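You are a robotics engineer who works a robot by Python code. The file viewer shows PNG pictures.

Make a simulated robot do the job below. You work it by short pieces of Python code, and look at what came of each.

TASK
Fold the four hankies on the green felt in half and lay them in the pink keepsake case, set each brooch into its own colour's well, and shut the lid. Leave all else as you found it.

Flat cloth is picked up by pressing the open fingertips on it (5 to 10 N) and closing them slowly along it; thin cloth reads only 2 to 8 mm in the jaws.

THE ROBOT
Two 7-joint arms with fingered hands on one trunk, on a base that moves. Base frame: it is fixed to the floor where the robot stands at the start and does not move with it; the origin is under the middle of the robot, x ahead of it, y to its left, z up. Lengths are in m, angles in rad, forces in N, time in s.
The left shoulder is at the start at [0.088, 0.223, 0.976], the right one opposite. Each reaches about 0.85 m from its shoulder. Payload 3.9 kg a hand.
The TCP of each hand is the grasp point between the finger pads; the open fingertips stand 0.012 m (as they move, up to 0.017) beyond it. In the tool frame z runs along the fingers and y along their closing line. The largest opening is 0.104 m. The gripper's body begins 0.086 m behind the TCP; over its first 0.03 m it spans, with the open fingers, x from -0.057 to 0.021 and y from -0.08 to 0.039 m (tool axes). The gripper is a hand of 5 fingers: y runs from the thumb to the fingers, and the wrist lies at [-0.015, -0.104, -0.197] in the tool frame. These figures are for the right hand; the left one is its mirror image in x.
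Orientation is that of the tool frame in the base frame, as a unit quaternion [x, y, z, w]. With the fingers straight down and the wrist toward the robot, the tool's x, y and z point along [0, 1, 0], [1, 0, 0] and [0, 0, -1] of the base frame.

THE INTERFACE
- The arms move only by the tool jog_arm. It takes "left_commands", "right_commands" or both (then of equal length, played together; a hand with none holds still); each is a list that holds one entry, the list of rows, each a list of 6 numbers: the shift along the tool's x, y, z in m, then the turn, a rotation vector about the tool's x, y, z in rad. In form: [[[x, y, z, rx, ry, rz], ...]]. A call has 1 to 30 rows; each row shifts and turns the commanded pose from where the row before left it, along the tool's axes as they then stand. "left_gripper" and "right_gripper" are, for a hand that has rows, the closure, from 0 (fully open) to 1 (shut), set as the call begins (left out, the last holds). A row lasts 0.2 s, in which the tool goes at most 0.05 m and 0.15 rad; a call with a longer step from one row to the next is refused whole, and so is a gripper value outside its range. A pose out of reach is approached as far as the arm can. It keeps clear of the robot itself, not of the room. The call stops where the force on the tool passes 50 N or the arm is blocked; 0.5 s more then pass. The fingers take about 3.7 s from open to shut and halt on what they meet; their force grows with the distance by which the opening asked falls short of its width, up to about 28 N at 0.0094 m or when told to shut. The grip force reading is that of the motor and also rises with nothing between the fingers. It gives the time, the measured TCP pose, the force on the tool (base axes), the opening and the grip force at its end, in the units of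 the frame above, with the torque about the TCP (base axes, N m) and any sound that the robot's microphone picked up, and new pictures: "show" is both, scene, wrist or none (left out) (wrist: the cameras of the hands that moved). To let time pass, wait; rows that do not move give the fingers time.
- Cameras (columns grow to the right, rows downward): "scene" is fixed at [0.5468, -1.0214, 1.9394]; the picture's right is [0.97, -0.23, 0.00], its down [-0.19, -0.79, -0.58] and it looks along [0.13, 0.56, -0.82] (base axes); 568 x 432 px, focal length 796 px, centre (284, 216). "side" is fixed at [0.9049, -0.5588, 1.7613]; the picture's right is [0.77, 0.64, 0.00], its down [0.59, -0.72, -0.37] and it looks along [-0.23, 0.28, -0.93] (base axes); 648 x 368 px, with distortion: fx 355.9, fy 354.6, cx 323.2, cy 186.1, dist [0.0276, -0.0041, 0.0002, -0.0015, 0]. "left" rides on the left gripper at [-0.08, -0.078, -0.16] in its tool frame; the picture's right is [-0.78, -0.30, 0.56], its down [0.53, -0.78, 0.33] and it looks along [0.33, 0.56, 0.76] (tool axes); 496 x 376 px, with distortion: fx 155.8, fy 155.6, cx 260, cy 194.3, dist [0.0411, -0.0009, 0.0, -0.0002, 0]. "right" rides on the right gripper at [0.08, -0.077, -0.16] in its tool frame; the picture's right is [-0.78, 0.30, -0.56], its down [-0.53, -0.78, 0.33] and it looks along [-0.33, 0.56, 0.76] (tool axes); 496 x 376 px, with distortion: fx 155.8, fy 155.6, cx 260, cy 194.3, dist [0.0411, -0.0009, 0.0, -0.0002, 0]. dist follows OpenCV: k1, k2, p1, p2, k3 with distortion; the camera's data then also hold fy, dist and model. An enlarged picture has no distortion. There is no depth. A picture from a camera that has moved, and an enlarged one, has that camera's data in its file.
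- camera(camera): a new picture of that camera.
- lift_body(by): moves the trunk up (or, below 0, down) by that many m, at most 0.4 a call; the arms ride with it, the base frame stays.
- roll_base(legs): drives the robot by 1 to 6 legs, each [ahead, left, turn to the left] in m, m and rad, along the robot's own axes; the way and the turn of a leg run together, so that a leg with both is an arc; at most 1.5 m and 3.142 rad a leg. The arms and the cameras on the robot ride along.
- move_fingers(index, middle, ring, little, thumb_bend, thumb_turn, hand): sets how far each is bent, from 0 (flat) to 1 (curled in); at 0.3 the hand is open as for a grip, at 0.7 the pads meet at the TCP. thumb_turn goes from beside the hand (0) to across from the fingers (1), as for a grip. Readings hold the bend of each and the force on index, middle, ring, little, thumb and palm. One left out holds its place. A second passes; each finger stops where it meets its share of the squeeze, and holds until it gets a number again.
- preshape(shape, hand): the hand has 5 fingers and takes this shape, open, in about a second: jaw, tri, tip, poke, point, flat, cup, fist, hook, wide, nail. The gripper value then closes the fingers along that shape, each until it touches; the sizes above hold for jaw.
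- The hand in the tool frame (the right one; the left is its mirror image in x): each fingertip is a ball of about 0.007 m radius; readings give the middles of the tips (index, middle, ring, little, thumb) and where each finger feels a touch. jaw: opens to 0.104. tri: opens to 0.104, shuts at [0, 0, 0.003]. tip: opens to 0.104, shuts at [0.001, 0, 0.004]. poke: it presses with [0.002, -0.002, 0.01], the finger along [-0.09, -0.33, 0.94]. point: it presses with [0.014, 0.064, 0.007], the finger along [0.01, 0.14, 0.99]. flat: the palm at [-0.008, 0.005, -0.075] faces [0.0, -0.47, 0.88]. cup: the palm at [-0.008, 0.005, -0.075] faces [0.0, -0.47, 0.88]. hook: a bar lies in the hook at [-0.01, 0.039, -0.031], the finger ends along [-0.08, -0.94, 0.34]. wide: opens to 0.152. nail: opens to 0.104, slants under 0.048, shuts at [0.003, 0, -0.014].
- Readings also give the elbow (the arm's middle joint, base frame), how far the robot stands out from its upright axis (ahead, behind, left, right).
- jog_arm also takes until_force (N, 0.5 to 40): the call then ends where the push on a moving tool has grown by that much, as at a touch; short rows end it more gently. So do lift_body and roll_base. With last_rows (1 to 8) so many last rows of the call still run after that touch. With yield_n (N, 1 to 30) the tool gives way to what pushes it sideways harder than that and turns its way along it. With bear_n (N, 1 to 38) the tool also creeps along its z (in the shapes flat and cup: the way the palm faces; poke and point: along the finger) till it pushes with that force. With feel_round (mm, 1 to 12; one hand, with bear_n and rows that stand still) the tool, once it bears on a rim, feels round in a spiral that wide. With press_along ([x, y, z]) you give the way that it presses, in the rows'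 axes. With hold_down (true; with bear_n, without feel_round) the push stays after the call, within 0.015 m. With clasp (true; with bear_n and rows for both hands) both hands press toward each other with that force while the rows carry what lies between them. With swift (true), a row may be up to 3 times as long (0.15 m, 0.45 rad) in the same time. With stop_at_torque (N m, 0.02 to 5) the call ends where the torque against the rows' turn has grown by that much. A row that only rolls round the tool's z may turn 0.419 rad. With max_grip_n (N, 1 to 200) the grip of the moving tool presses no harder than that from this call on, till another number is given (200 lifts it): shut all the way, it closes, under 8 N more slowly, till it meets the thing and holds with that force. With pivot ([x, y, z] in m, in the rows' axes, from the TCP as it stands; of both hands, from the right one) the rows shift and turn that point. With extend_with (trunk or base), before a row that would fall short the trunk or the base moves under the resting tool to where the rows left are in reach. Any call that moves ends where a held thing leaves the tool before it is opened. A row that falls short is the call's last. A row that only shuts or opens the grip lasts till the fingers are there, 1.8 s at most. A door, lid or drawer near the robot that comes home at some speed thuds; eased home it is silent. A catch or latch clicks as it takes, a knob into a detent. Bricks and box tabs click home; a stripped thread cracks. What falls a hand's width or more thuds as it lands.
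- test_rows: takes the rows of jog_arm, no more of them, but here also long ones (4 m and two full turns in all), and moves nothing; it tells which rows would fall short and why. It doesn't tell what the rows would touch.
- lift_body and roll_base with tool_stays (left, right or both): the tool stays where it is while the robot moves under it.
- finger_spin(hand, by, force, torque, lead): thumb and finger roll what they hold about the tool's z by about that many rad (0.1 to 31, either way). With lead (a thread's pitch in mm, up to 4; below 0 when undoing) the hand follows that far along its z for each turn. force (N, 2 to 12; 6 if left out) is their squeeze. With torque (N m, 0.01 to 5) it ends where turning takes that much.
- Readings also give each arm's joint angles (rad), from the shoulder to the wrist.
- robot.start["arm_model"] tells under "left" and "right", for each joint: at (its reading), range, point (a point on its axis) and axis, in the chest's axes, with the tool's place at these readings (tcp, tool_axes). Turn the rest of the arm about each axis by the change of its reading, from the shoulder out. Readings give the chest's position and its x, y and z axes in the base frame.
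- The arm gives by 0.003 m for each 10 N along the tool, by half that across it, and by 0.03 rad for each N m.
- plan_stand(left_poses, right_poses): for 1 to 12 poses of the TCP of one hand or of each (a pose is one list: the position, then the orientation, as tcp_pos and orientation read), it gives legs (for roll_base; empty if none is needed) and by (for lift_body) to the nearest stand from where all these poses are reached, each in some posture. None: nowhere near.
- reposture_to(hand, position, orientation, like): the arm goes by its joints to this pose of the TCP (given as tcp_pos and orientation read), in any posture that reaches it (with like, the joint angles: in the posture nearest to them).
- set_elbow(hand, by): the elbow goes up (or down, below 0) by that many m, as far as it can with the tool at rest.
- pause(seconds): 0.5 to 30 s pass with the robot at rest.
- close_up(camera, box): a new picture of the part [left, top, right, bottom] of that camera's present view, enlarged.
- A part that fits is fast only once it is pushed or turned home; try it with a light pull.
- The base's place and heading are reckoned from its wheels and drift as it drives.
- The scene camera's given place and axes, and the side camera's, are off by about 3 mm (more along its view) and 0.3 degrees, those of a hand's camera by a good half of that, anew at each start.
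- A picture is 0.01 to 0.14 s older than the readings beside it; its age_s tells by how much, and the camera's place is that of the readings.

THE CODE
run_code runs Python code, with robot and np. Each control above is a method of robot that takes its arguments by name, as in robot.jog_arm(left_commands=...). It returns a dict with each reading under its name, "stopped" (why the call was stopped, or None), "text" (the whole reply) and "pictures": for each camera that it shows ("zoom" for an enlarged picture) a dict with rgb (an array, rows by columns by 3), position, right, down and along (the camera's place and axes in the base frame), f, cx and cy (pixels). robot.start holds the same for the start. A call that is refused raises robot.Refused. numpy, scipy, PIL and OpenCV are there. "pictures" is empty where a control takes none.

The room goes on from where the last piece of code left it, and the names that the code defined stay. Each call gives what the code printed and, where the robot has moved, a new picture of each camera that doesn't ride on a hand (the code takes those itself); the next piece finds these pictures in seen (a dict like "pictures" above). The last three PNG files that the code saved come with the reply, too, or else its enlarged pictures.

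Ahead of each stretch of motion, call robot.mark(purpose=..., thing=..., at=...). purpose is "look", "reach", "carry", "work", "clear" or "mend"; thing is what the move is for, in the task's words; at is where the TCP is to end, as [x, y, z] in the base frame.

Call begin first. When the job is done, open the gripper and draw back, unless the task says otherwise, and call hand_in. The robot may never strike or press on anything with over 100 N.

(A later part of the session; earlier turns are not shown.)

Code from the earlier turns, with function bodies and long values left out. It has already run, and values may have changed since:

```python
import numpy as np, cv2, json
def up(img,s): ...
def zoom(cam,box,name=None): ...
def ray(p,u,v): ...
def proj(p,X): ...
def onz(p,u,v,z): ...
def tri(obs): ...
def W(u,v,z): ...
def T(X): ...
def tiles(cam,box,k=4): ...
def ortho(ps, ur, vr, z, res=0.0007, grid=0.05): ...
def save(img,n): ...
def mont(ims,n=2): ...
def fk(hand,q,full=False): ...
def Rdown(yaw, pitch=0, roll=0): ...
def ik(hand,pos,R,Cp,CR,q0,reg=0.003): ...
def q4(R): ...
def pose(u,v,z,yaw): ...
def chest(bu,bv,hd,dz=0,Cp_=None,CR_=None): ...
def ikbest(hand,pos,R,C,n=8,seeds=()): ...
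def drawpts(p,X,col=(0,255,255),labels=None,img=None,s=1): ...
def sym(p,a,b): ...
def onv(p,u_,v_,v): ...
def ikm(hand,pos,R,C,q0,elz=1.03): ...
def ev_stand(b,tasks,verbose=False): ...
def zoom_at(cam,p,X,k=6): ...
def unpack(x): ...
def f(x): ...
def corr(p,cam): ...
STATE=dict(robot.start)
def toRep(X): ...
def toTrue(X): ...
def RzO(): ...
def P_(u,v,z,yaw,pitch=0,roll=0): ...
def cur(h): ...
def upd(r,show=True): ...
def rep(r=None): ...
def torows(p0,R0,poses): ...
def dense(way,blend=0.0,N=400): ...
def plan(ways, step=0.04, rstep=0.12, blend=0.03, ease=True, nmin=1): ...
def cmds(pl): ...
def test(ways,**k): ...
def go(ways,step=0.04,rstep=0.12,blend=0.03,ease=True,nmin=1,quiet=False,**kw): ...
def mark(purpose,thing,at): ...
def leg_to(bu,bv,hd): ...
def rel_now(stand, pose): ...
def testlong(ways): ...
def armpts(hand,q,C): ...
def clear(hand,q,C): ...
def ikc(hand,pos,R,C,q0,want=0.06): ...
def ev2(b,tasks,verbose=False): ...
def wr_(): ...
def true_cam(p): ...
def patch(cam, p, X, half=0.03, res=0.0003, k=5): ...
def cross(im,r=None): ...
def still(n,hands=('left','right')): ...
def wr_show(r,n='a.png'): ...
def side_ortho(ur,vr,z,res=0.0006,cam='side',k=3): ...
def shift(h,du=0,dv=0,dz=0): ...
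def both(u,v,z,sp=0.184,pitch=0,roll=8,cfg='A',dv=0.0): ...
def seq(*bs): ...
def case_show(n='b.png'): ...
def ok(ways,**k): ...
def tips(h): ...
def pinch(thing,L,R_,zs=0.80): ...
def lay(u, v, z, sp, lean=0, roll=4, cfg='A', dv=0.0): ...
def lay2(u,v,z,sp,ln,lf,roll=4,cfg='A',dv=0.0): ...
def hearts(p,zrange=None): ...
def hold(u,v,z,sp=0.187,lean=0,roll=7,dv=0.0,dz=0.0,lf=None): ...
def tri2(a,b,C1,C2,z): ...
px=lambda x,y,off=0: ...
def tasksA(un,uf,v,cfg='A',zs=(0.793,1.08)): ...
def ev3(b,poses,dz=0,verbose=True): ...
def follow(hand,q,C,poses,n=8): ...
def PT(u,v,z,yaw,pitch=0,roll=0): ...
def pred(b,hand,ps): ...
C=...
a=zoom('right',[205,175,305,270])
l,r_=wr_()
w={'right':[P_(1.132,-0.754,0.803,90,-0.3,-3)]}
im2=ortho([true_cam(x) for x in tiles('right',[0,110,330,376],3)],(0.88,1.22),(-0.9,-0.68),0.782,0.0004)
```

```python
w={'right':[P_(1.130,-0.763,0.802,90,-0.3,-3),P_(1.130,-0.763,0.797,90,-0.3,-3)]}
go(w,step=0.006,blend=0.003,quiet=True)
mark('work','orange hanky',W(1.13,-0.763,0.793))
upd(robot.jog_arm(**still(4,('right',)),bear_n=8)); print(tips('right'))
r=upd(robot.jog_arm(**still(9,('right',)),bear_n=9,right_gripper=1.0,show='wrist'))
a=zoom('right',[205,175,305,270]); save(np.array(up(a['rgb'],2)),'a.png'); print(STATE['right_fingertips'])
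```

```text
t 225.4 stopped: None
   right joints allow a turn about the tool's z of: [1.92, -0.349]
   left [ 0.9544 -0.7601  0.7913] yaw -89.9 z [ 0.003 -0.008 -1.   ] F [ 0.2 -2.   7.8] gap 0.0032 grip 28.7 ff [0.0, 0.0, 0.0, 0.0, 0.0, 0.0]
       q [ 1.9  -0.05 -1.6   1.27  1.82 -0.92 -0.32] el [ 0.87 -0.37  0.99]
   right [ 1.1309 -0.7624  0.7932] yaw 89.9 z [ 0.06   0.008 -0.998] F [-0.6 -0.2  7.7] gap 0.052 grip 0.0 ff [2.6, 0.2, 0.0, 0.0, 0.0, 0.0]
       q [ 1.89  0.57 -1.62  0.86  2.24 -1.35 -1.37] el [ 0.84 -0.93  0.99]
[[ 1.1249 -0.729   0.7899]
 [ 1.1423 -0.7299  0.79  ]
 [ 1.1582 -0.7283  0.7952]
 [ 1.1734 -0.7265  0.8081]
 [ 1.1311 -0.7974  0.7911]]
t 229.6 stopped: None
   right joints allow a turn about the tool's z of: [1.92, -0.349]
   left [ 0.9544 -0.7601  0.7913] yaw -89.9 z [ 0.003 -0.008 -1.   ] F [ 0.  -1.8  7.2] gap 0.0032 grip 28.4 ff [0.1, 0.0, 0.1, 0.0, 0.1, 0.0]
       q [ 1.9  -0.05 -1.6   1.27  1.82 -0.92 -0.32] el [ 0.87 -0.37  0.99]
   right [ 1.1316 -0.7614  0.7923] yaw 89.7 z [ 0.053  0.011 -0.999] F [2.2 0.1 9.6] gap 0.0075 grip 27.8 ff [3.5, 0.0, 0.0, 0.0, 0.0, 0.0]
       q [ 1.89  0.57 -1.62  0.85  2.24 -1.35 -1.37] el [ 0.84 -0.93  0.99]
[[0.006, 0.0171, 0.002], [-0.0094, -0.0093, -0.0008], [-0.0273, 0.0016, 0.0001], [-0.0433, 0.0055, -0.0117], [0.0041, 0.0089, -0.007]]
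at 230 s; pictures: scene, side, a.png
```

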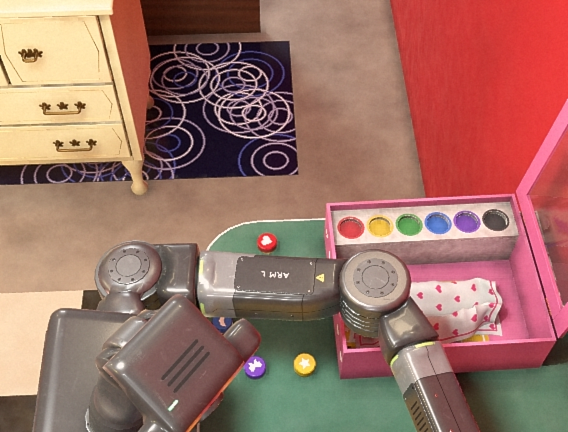

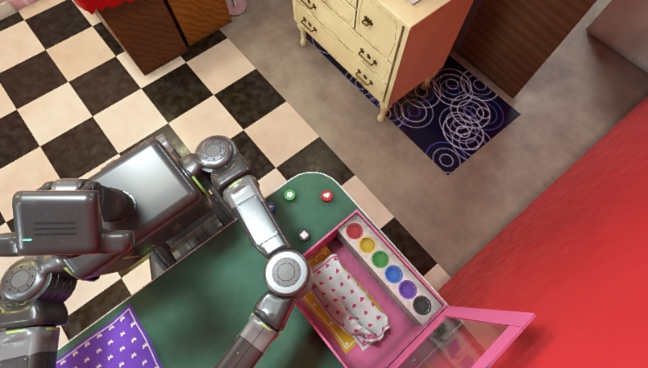

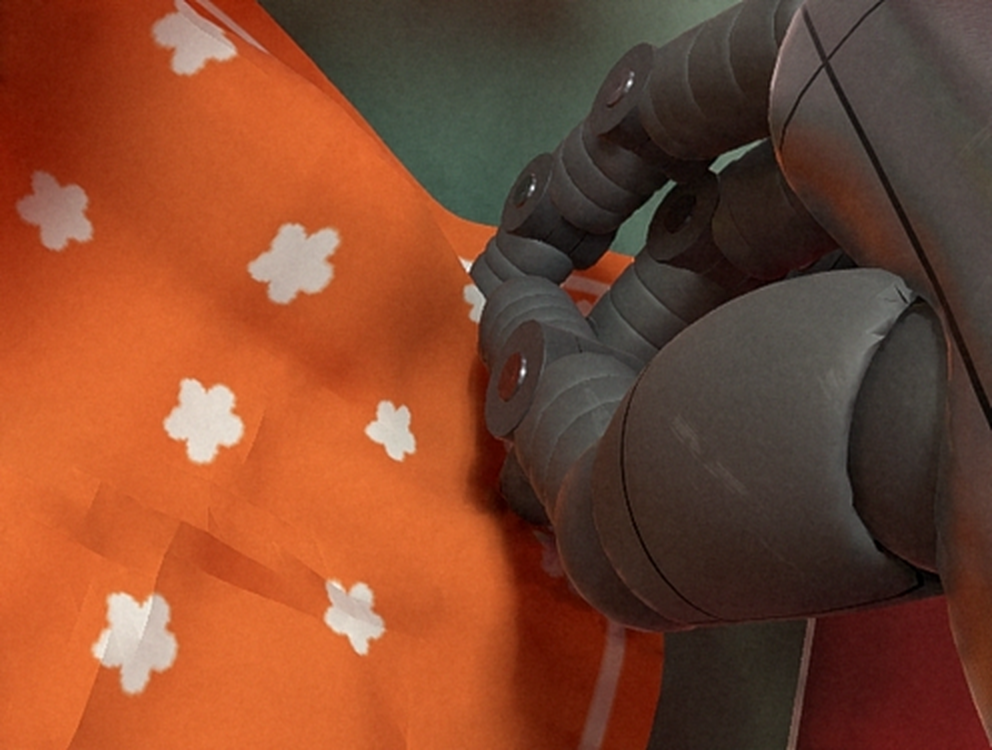

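```python
im2=ortho([true_cam(x) for x in tiles('right',[0,110,330,376],3)],(0.88,1.22),(-0.9,-0.68),0.782,0.0004); save(im2,'b.png')
l,r_=wr_(); up(np.hstack([l['rgb'],r_['rgb']]),2).save('a.png')
a=zoom('left',[130,255,250,345]); b=zoom('right',[225,190,285,250]); save(mont([np.array(up(x['rgb'],2)) for x in (a,b)]),'c.png')
print(tips('right'))
```

```text
[[ 1.1258 -0.7442  0.7902]
 [ 1.1409 -0.7708  0.7935]
 [ 1.1589 -0.76    0.7937]
 [ 1.1742 -0.7563  0.8063]
 [ 1.1272 -0.7525  0.7992]]
at 230 s; pictures: b.png, a.png, c.png
```

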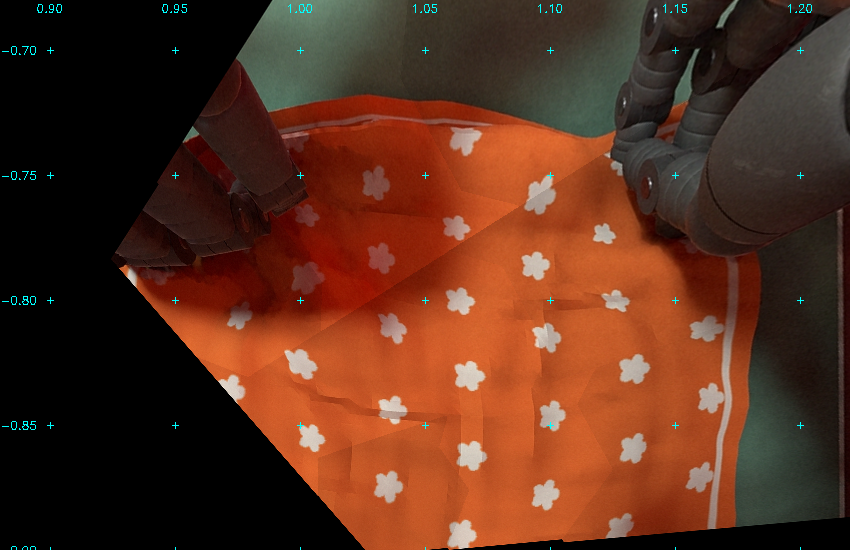

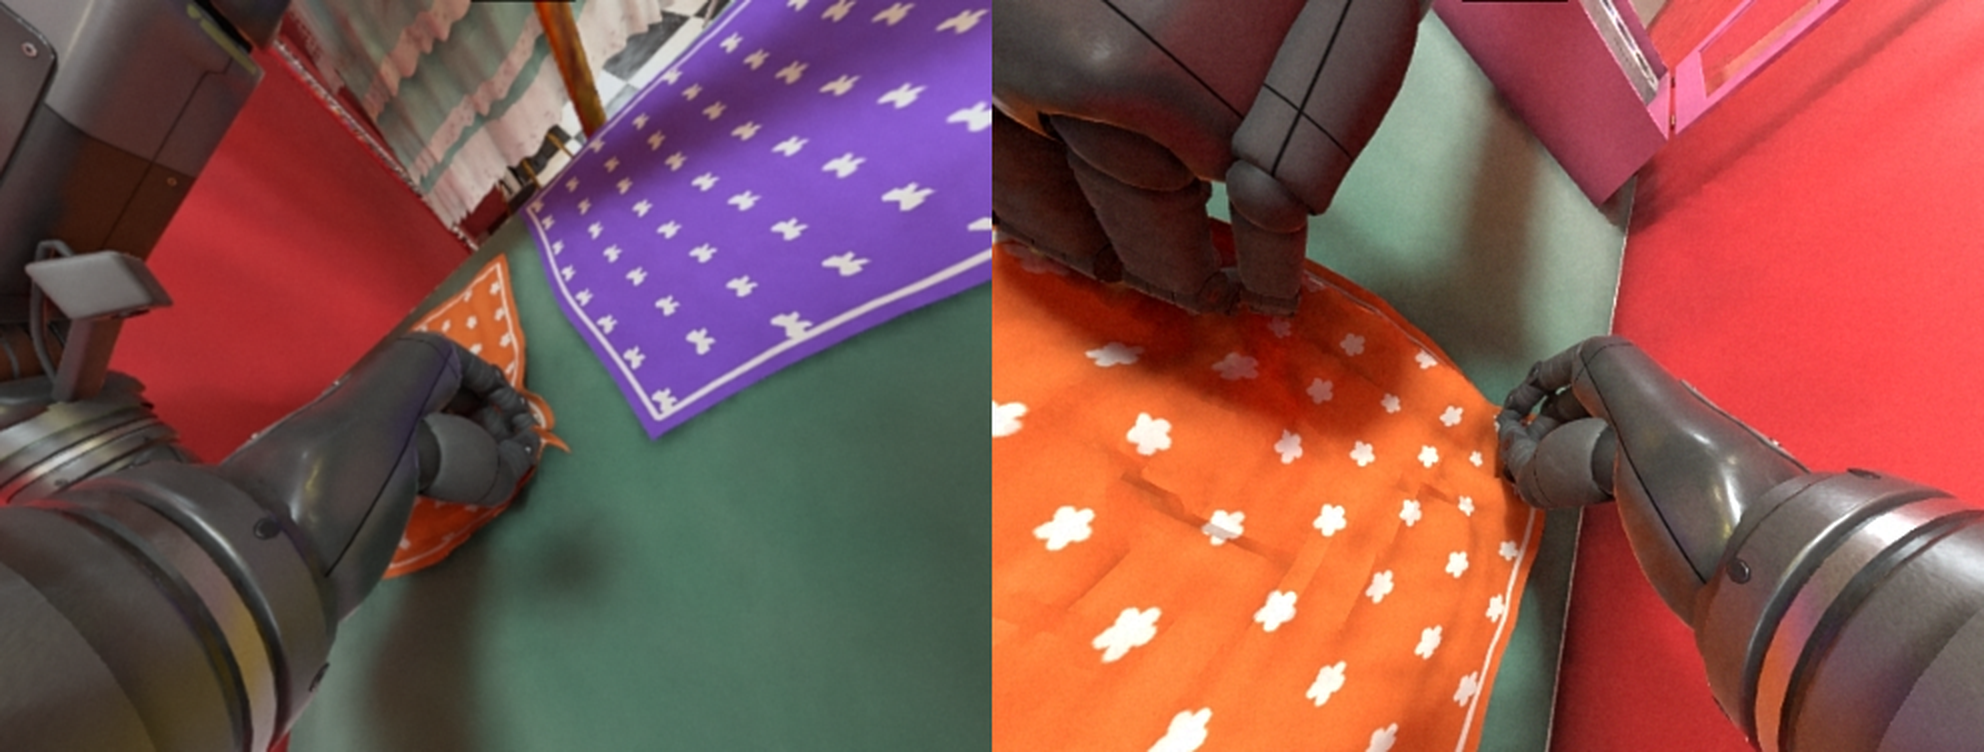

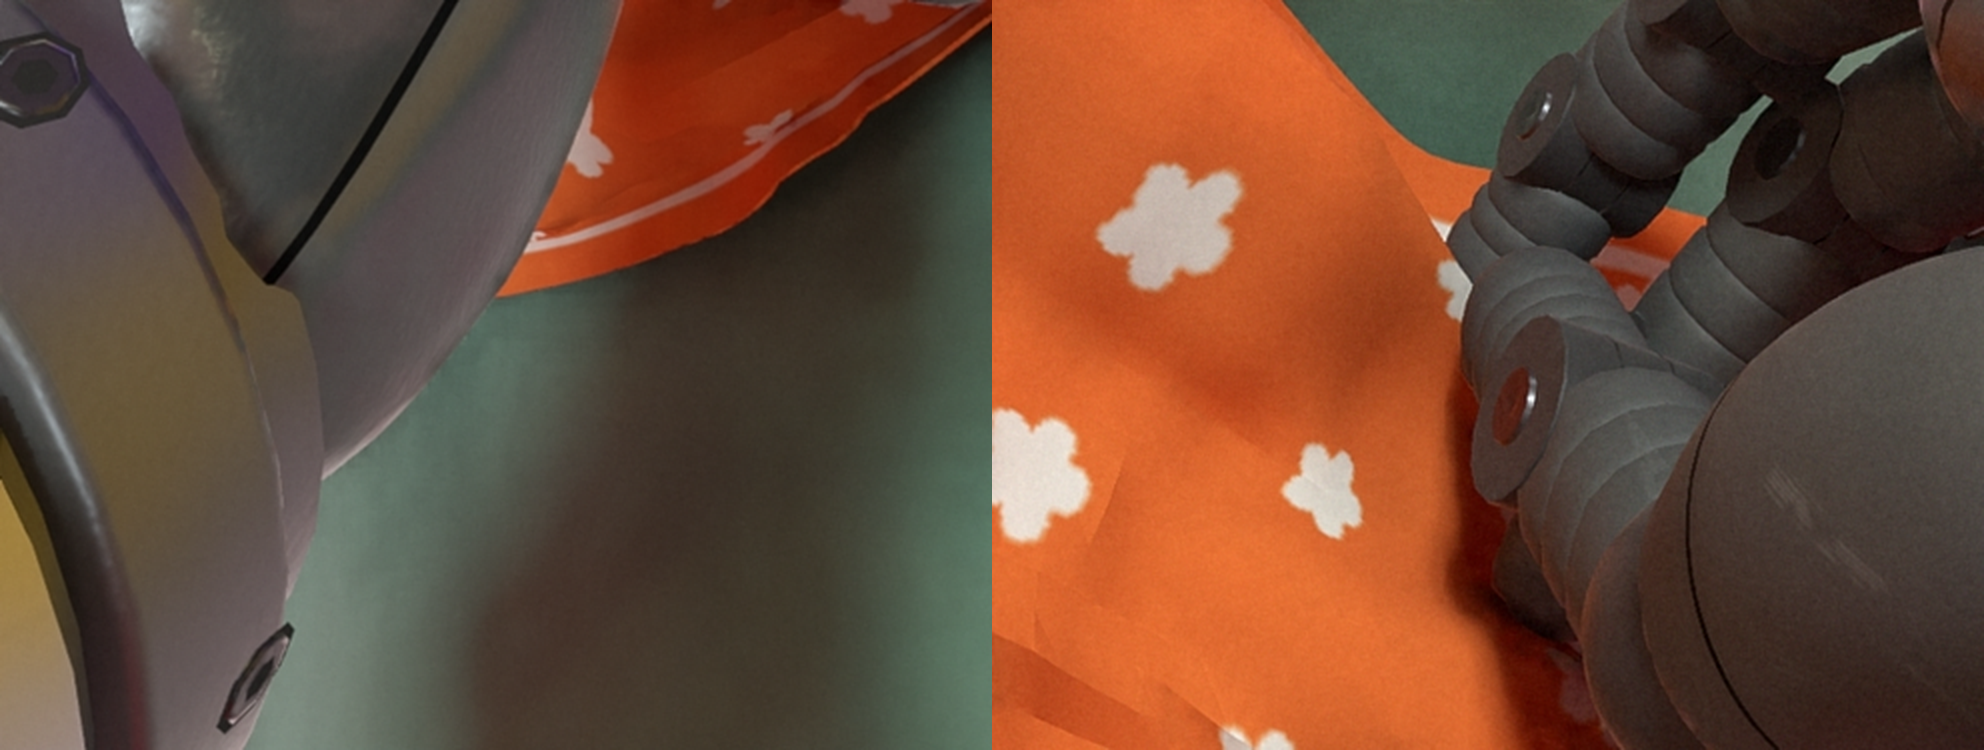

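```python
mark('mend','orange hanky',W(1.13,-0.768,0.793))
go({'right':[P_(1.131,-0.762,0.804,90,-1,-3)]},step=0.006,quiet=True)
w={'right':[P_(1.128,-0.768,0.804,90,-1.2,-2.5)]}
r=go(w,step=0.005,blend=0.003,nmin=9,right_gripper=0.5)
im2=ortho([true_cam(x) for x in tiles('right',[0,110,330,376],3)],(0.88,1.22),(-0.9,-0.68),0.782,0.0004); save(im2,'b.png'); print(tips('right'))
l,r_=wr_(); up(np.hstack([l['rgb'],r_['rgb']]),2).save('a.png')
```

```text
t 233.3 stopped: None
   right joints allow a turn about the tool's z of: [3.665, -0.349]
   left [ 0.9548 -0.7597  0.7917] yaw -89.9 z [ 0.001 -0.006 -1.   ] F [-0.4 -0.5  2.1] gap 0.0019 grip 27.9 ff [0.1, 0.0, 0.0, 0.1, 0.0, 0.0]
       q [ 1.9  -0.05 -1.6   1.28  1.82 -0.92 -0.31] el [ 0.87 -0.36  1.  ]
   right [ 1.1284 -0.7673  0.8041] yaw 90.3 z [ 0.042  0.02  -0.999] F [-0.1  0.1 -0.2] gap 0.0512 grip 0.1 ff [0.0, 0.0, 0.1, 0.1, 0.0, 0.0]
       q [ 1.9   0.58 -1.6   0.84  2.24 -1.4  -1.36] el [ 0.84 -0.94  0.99]
[[ 1.1227 -0.734   0.8008]
 [ 1.1395 -0.7341  0.8007]
 [ 1.1551 -0.7343  0.8054]
 [ 1.1702 -0.7316  0.8191]
 [ 1.1288 -0.8002  0.8005]]
at 233 s; pictures: scene, side, b.png, a.png
```

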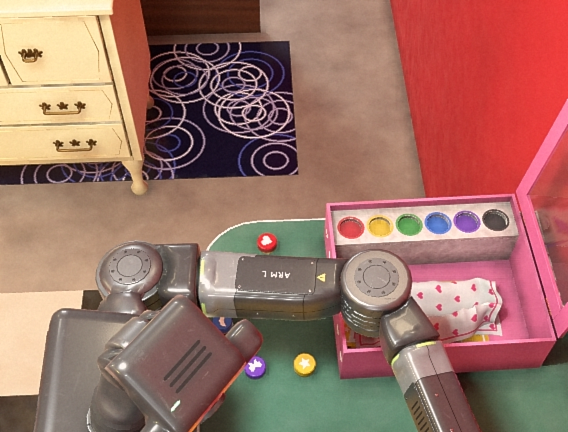

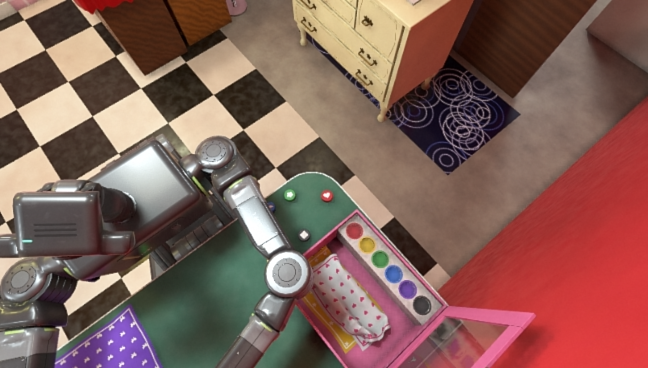

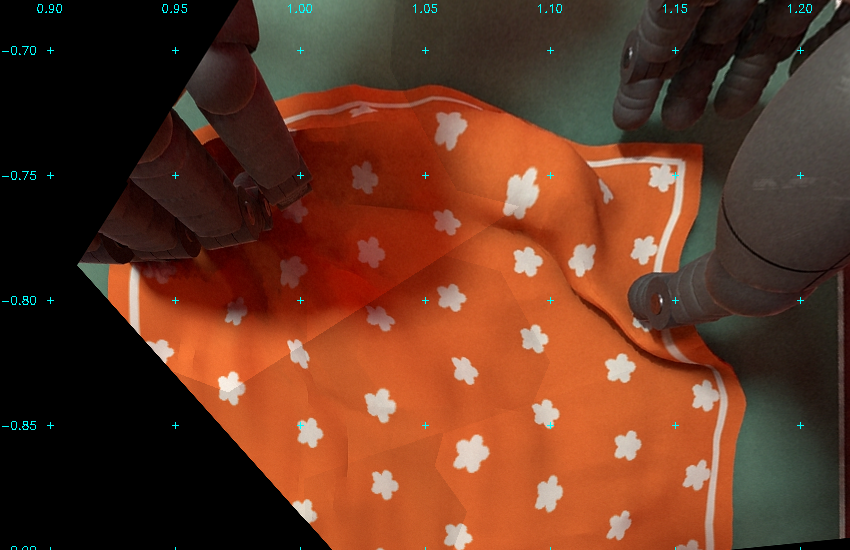

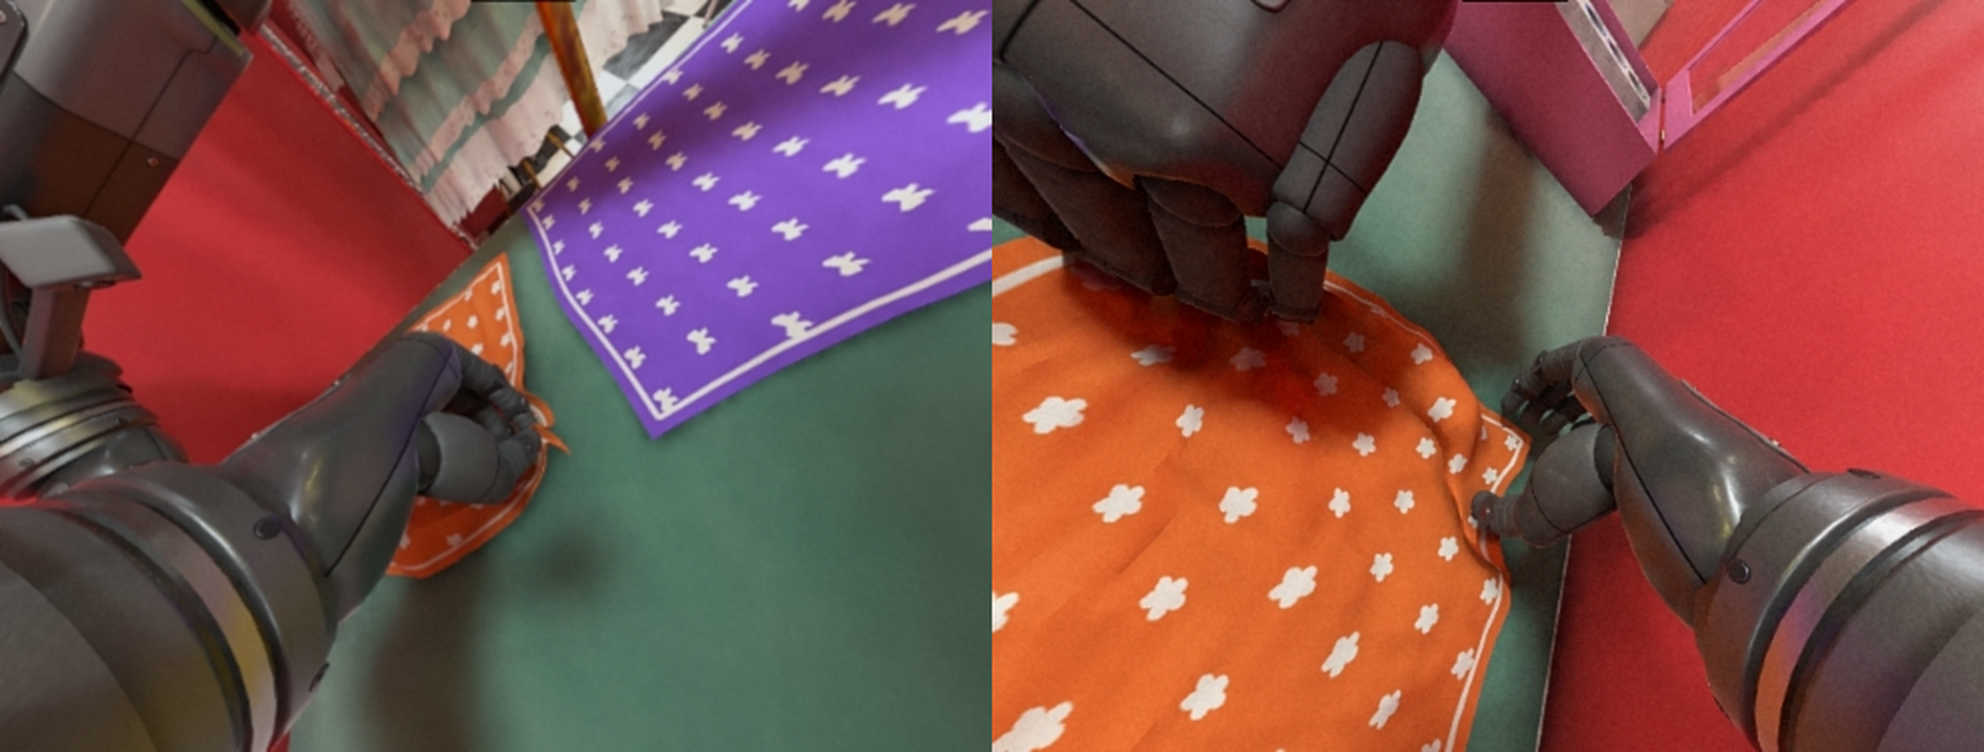

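```python
w={'right':[P_(1.127,-0.770,0.818,90,-1.1,-2.5),P_(1.125,-0.787,0.818,90,-1.1,-2.5),P_(1.125,-0.787,0.797,90,-1.1,-2.5)]}
go(w,step=0.008,blend=0.004,quiet=True)
mark('work','orange hanky',W(1.125,-0.787,0.793))
upd(robot.jog_arm(**still(4,('right',)),bear_n=5.5)); print(tips('right'),clear('right',np.array(STATE['right_joint angles']),C))
a0=zoom('right',[195,165,305,290])
r=upd(robot.jog_arm(**still(9,('right',)),bear_n=6.5,right_gripper=1.0,show='wrist'))
a=zoom('right',[195,165,305,290]); save(mont([np.array(up(x['rgb'],2)) for x in (a0,a)]),'a.png'); print(STATE['right_fingertips'])
im2=ortho([true_cam(x) for x in tiles('right',[0,110,330,376],3)],(0.88,1.22),(-0.9,-0.68),0.782,0.0004); save(im2,'b.png')
```

```text
t 236.5 stopped: None
   right joints allow a turn about the tool's z of: [3.84, -0.349]
   left [ 0.9547 -0.7597  0.7917] yaw -89.9 z [ 0.001 -0.006 -1.   ] F [ 0.2 -0.6  2.2] gap 0.0019 grip 28.4 ff [0.0, 0.1, 0.0, 0.1, 0.1, 0.1]
       q [ 1.9  -0.05 -1.6   1.27  1.82 -0.92 -0.31] el [ 0.87 -0.36  0.99]
   right [ 1.1252 -0.7871  0.7939] yaw 89.6 z [ 0.045  0.018 -0.999] F [-0.6 -0.5  5.9] gap 0.052 grip 0.1 ff [0.0, 0.0, 0.0, 0.0, 0.1, 0.1]
       q [ 1.87  0.61 -1.57  0.85  2.22 -1.4  -1.39] el [ 0.83 -0.95  0.98]
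[[ 1.1198 -0.7537  0.7906]
 [ 1.1366 -0.754   0.7905]
 [ 1.1523 -0.7536  0.7954]
 [ 1.1674 -0.7518  0.8089]
 [ 1.1257 -0.8217  0.7905]] [0.024  0.0988 0.0582 0.0345]
t 241.0 stopped: None
   right joints allow a turn about the tool's z of: [3.84, -0.349]
   left [ 0.9546 -0.7597  0.7918] yaw -89.9 z [ 0.001 -0.006 -1.   ] F [ 0.6 -0.2  1.5] gap 0.0018 grip 28.5 ff [0.1, 0.0, 0.1, 0.0, 0.0, 0.1]
       q [ 1.9  -0.05 -1.6   1.27  1.82 -0.92 -0.31] el [ 0.87 -0.37  0.99]
   right [ 1.1249 -0.7873  0.7924] yaw 89.6 z [ 0.044  0.02  -0.999] F [-1.6 -1.7  7.9] gap 0.0 grip 28.1 ff [0.0, 0.0, 0.0, 0.0, 0.9, 0.1]
       q [ 1.87  0.61 -1.57  0.85  2.22 -1.4  -1.39] el [ 0.83 -0.95  0.98]
[[0.0067, -0.0008, 0.0032], [-0.0114, -0.0039, 0.002], [-0.0266, 0.0002, 0.0011], [-0.043, 0.0022, -0.0123], [-0.0009, -0.0139, 0.0012]]
at 241 s; pictures: scene, side, a.png, b.png
```

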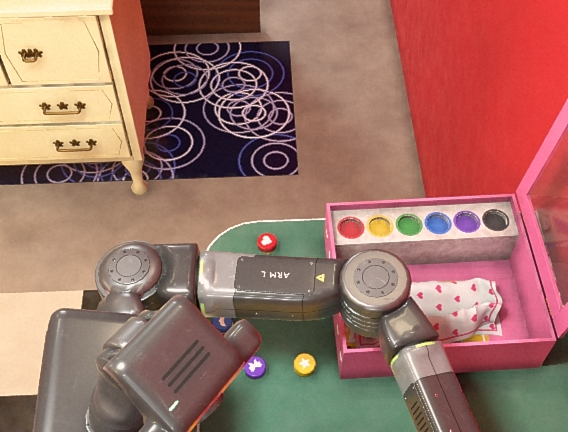

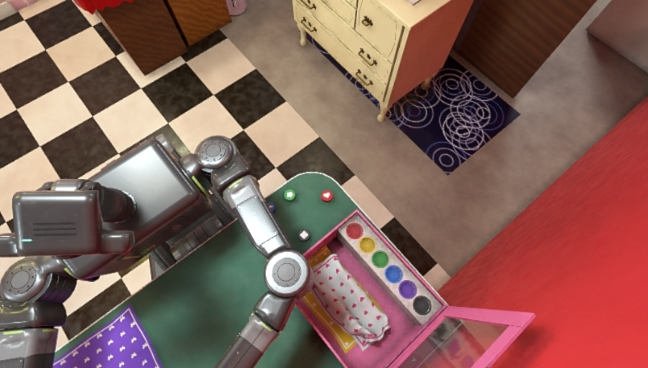

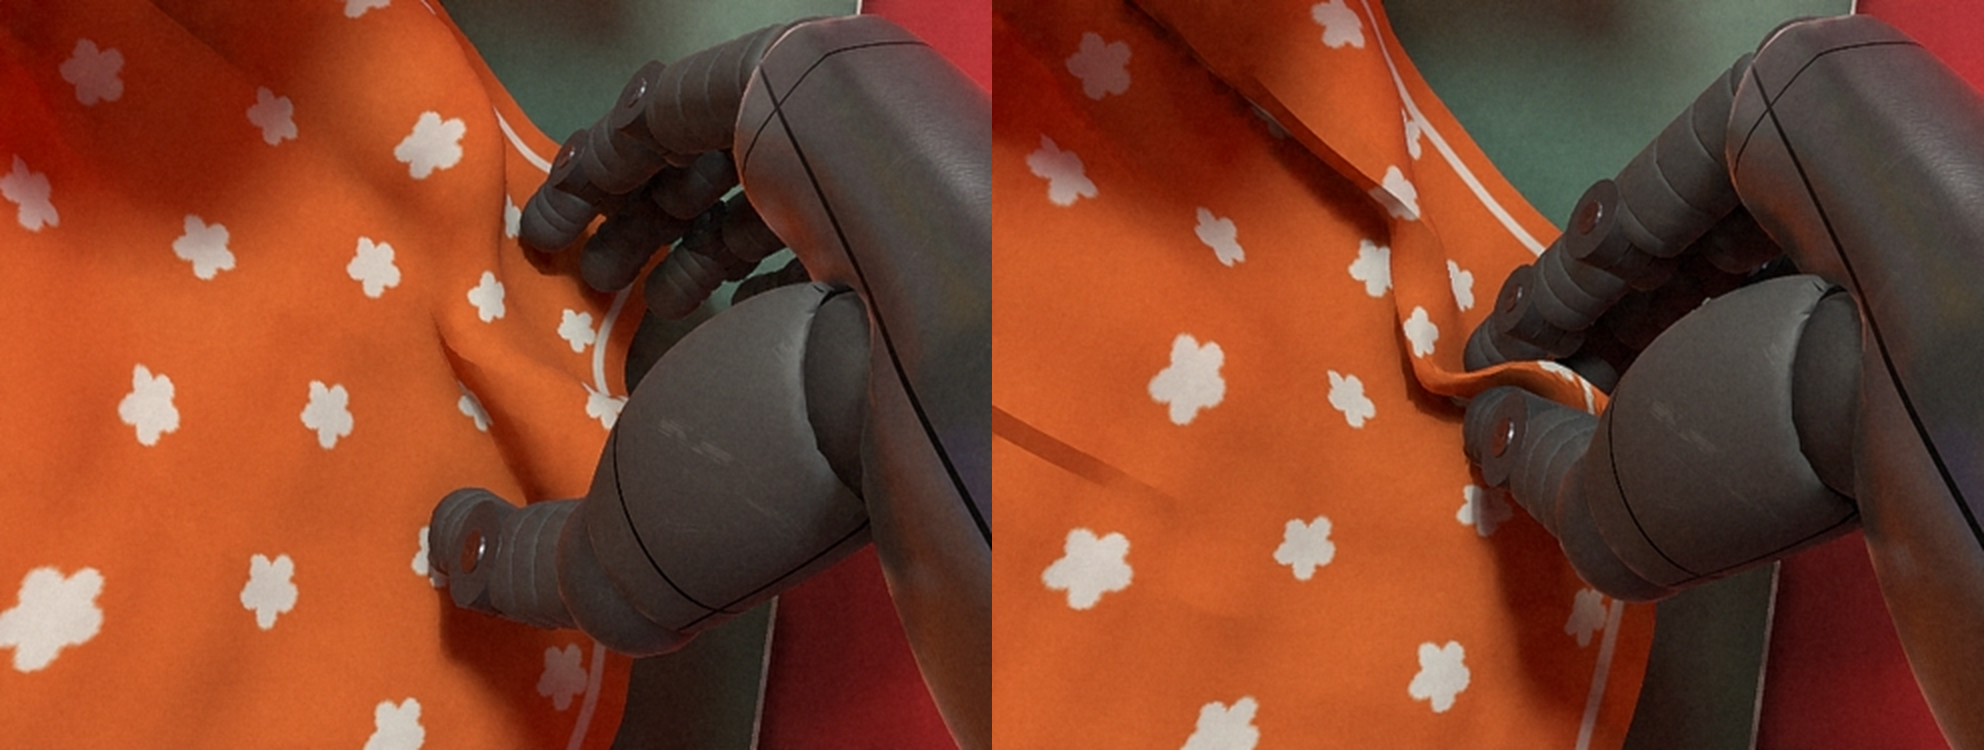

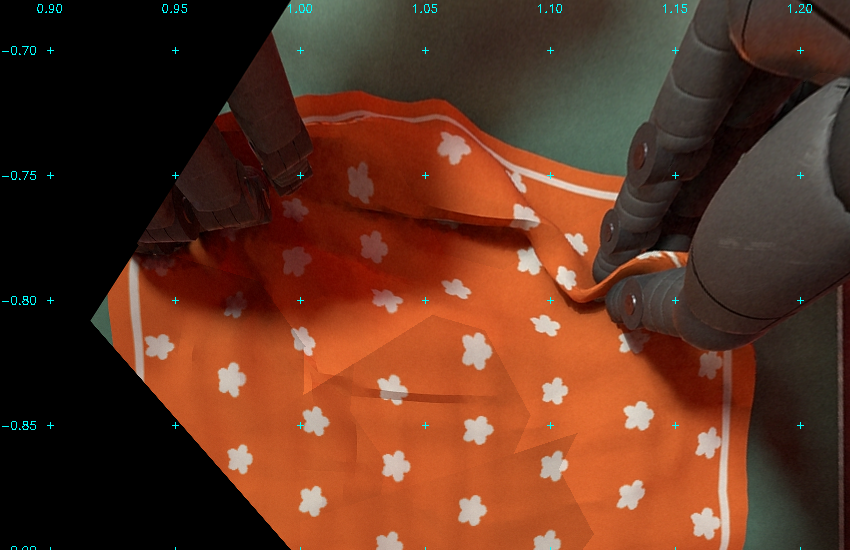

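```python
mark('carry','orange hanky',W(1.075,-0.56,1.08))
w={'left':[P_(0.954,-0.755,0.815,-90,0,0),P_(0.947,-0.735,0.90,-90,0,0)],'right':[P_(1.125,-0.778,0.812,90,0,-3),P_(1.123,-0.745,0.88,90,0,-6)]}
if ok(w,step=0.018,blend=0.015):
    r=go(w,step=0.018,blend=0.015,show='wrist'); wr_show(r)
```

```text
t 243.3 stopped: None
   left joints allow a turn about the tool's z of: [0.873, -1.571] | right joints allow a turn about the tool's z of: [1.745, -0.524]
   left [ 0.9474 -0.7355  0.8997] yaw -89.9 z [-0.     0.004 -1.   ] F [ 0.6 -0.2  0.1] gap 0.0018 grip 28.1 ff [0.0, 0.0, 0.0, 0.0, 0.0, 0.1]
       q [ 2.06  0.01 -1.47  1.31  1.92 -1.1  -0.27] el [ 0.87 -0.34  1.05]
   right [ 1.1227 -0.7453  0.876 ] yaw 90.2 z [ 0.109 -0.002 -0.994] F [-0.2  0.2 -0.1] gap 0.0 grip 27.4 ff [0.0, 0.0, 0.0, 0.0, 0.1, 0.0]
       q [ 2.02  0.6  -1.56  0.97  2.19 -1.4  -1.23] el [ 0.83 -0.94  1.03]
at 243 s; pictures: scene, side, a.png
```

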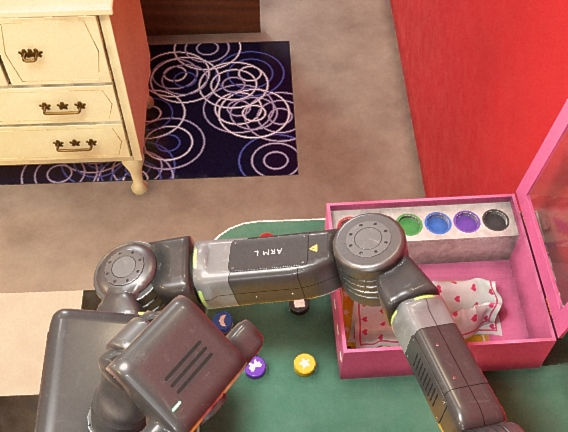

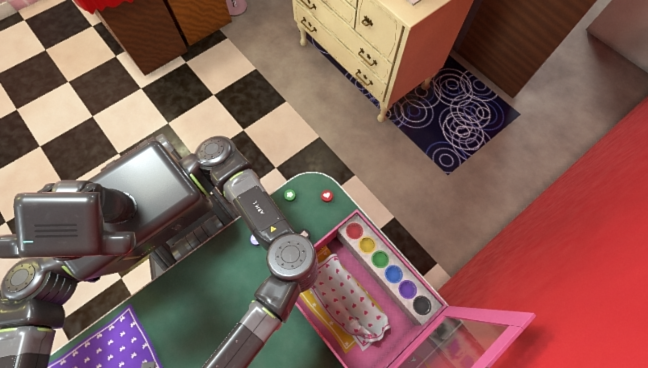

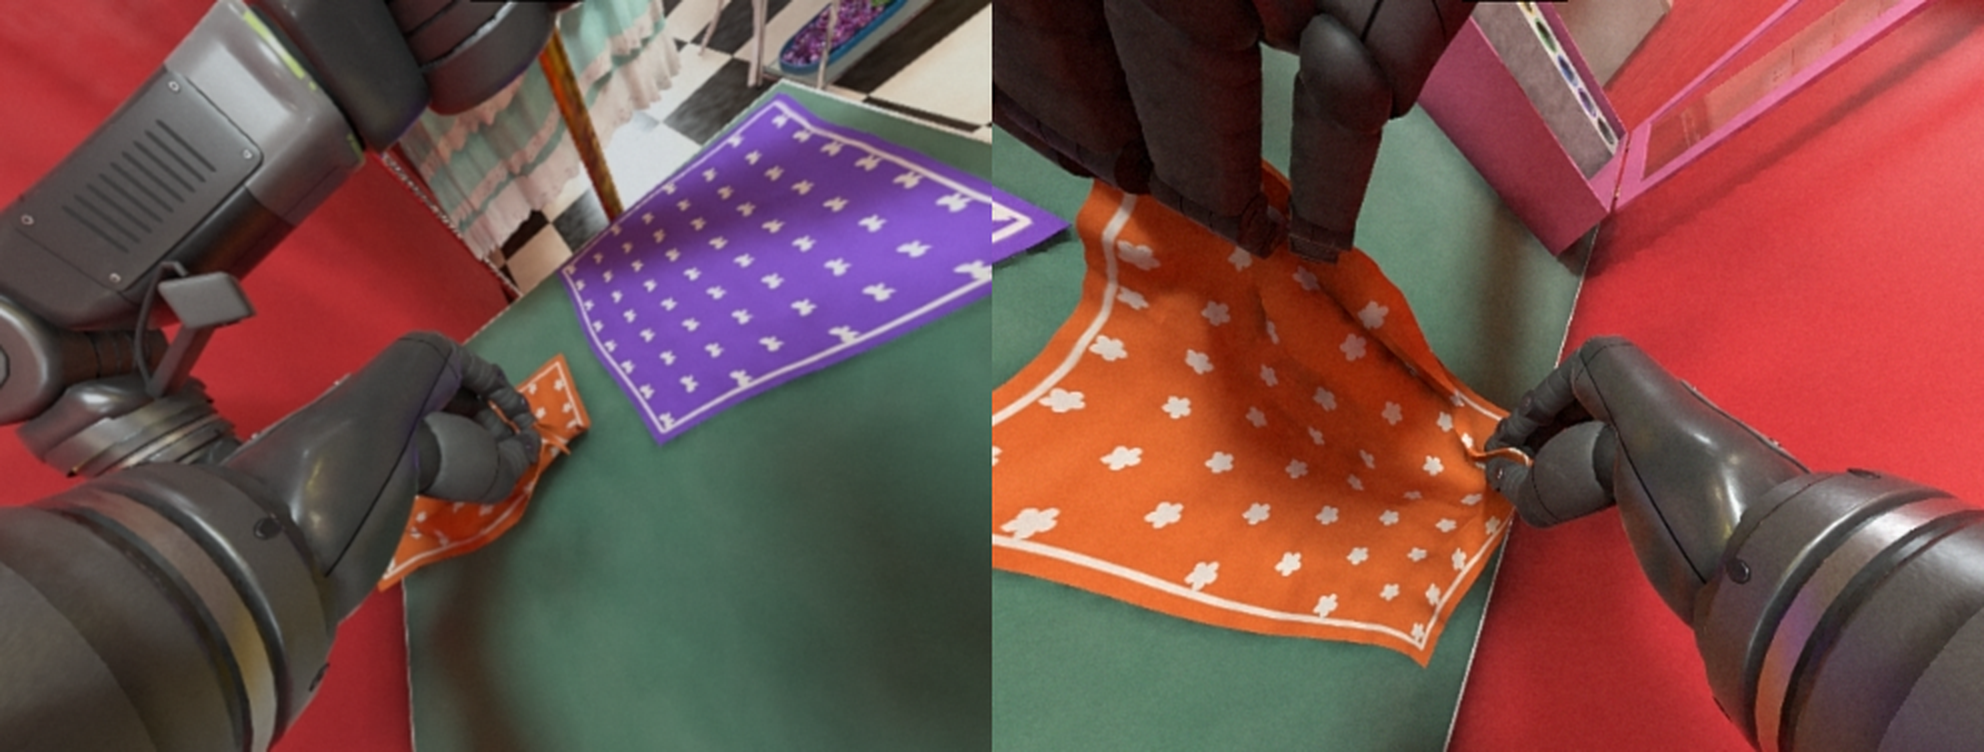

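```python
S2=(0.468,-0.42,11)
tg=hold(0.888,-0.335,1.12,sp=0.183,dz=-0.025,roll=8)
end={h:rel_now(S2,tg[h]) for h in tg}
print({h:T(toTrue(end[h][0])) for h in end})
mid={'left':P_(0.935,-0.68,1.02,-93,0,0),'right':P_(1.112,-0.70,0.995,87,0,-7)}
w=seq(mid,end)
if ok(w,step=0.028,blend=0.04):
    mark('carry','orange hanky',W(1.071,-0.335,1.095))
    r=go(w,step=0.028,blend=0.04,show='wrist'); wr_show(r)
```

```text
{'left': array([ 0.8914, -0.5478,  1.12  ]), 'right': array([ 1.0713, -0.5812,  1.095 ])}
t 246.7 stopped: None
   left joints allow a turn about the tool's z of: [0.698, -2.793] | right joints allow a turn about the tool's z of: [1.745, -0.349]
   left [ 0.891  -0.5456  1.1187] yaw -100.5 z [ 0.    -0.006 -1.   ] F [ 1.1 -0.6 -0.2] gap 0.0016 grip 28.3 ff [0.1, 0.0, 0.0, 0.1, 0.0, 0.1]
       q [ 2.33  0.36 -1.16  1.34  2.29 -1.62 -0.44] el [ 0.82 -0.23  1.13]
   right [ 1.0721 -0.5806  1.0951] yaw 79.3 z [ 0.136 -0.026 -0.99 ] F [-0.9  0.2  0. ] gap 0.0 grip 27.7 ff [0.1, 0.1, 0.0, 0.0, 0.1, 0.0]
       q [ 2.4   0.26 -1.53  0.87  2.19 -1.46 -0.67] el [ 0.82 -0.84  1.15]
at 247 s; pictures: scene, side, a.png
```

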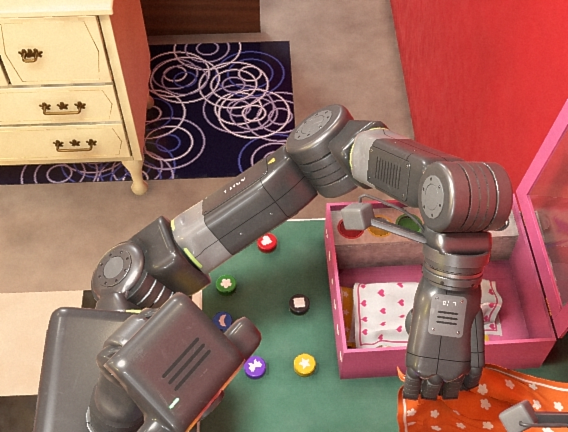

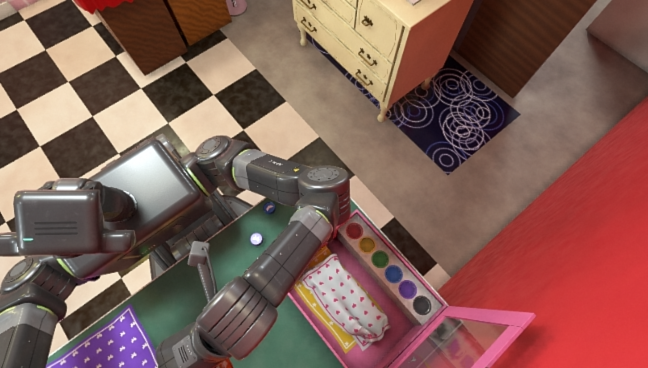

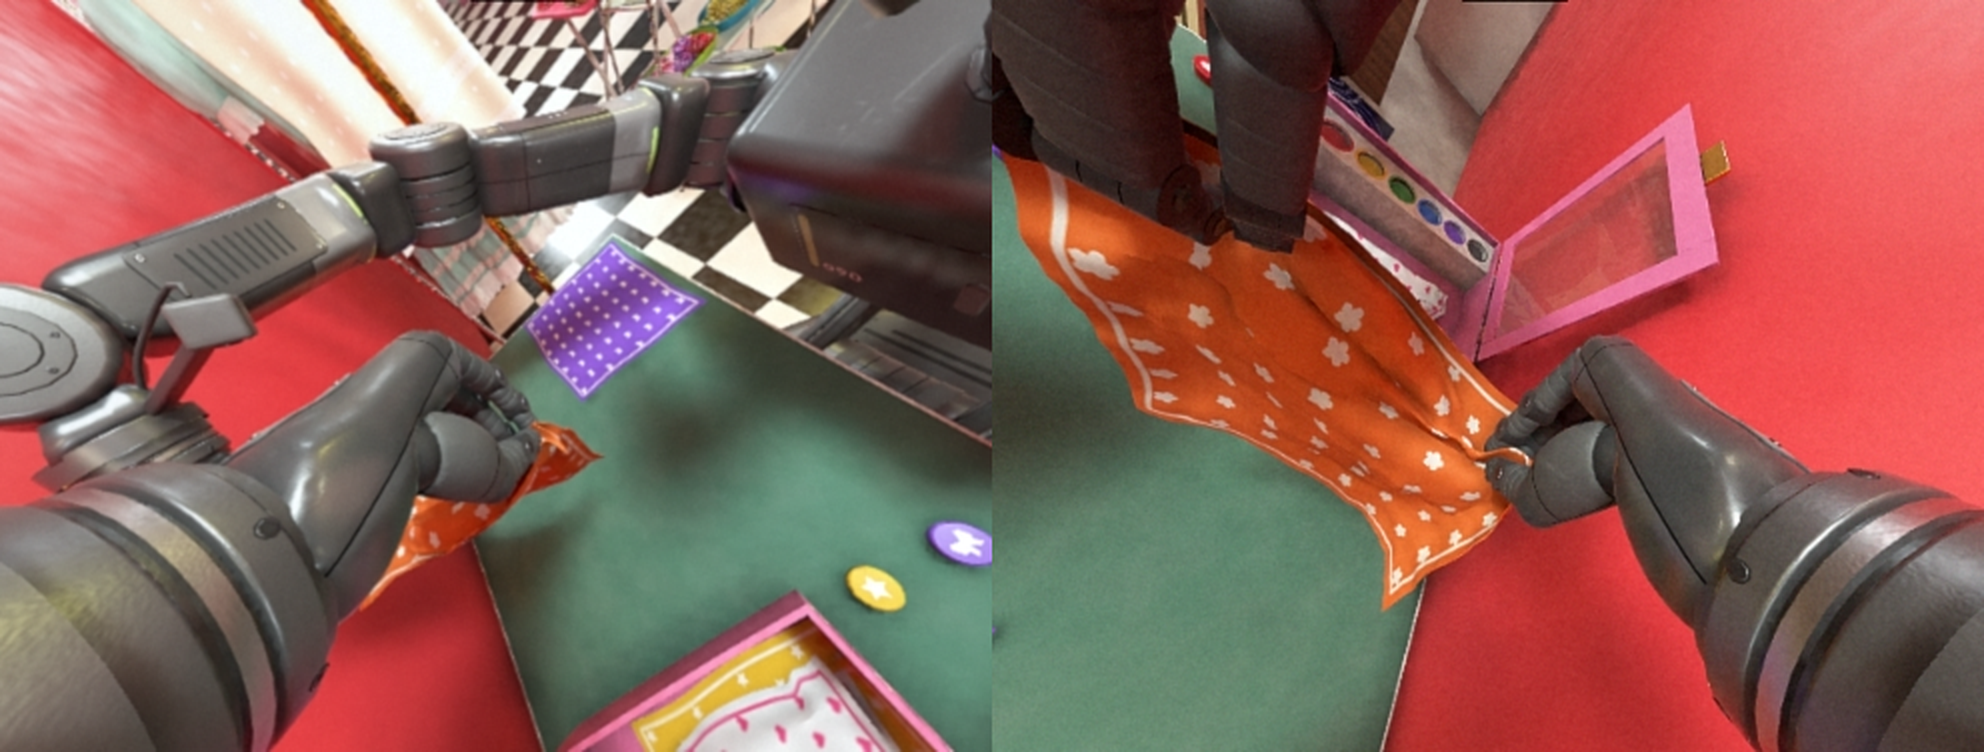

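```python
r=upd(robot.roll_base(legs=[leg_to(*S2)]))
l,r_=wr_(); up(np.hstack([l['rgb'],r_['rgb']]),2).save('a.png'); case_show()
```

```text
t 249.2 stopped: None
   left [ 0.8875 -0.3339  1.1181] yaw -90.0 z [ 0.001 -0.006 -1.   ] F [ 1.5 -0.3  0.3] gap 0.0014 grip 28.2 ff [0.1, 0.0, 0.0, 0.0, 0.0, 0.0]
       q [ 2.33  0.36 -1.16  1.34  2.29 -1.62 -0.44] el [ 0.76 -0.04  1.13]
   right [ 1.0713 -0.3345  1.0948] yaw 89.9 z [ 0.138 -0.001 -0.99 ] F [-0.7  0.1 -0.1] gap 0.0 grip 28.5 ff [0.0, 0.1, 0.0, 0.0, 0.1, 0.0]
       q [ 2.4   0.26 -1.53  0.87  2.19 -1.46 -0.67] el [ 0.87 -0.63  1.15]
at 250 s; pictures: scene, side, a.png, b.png
```

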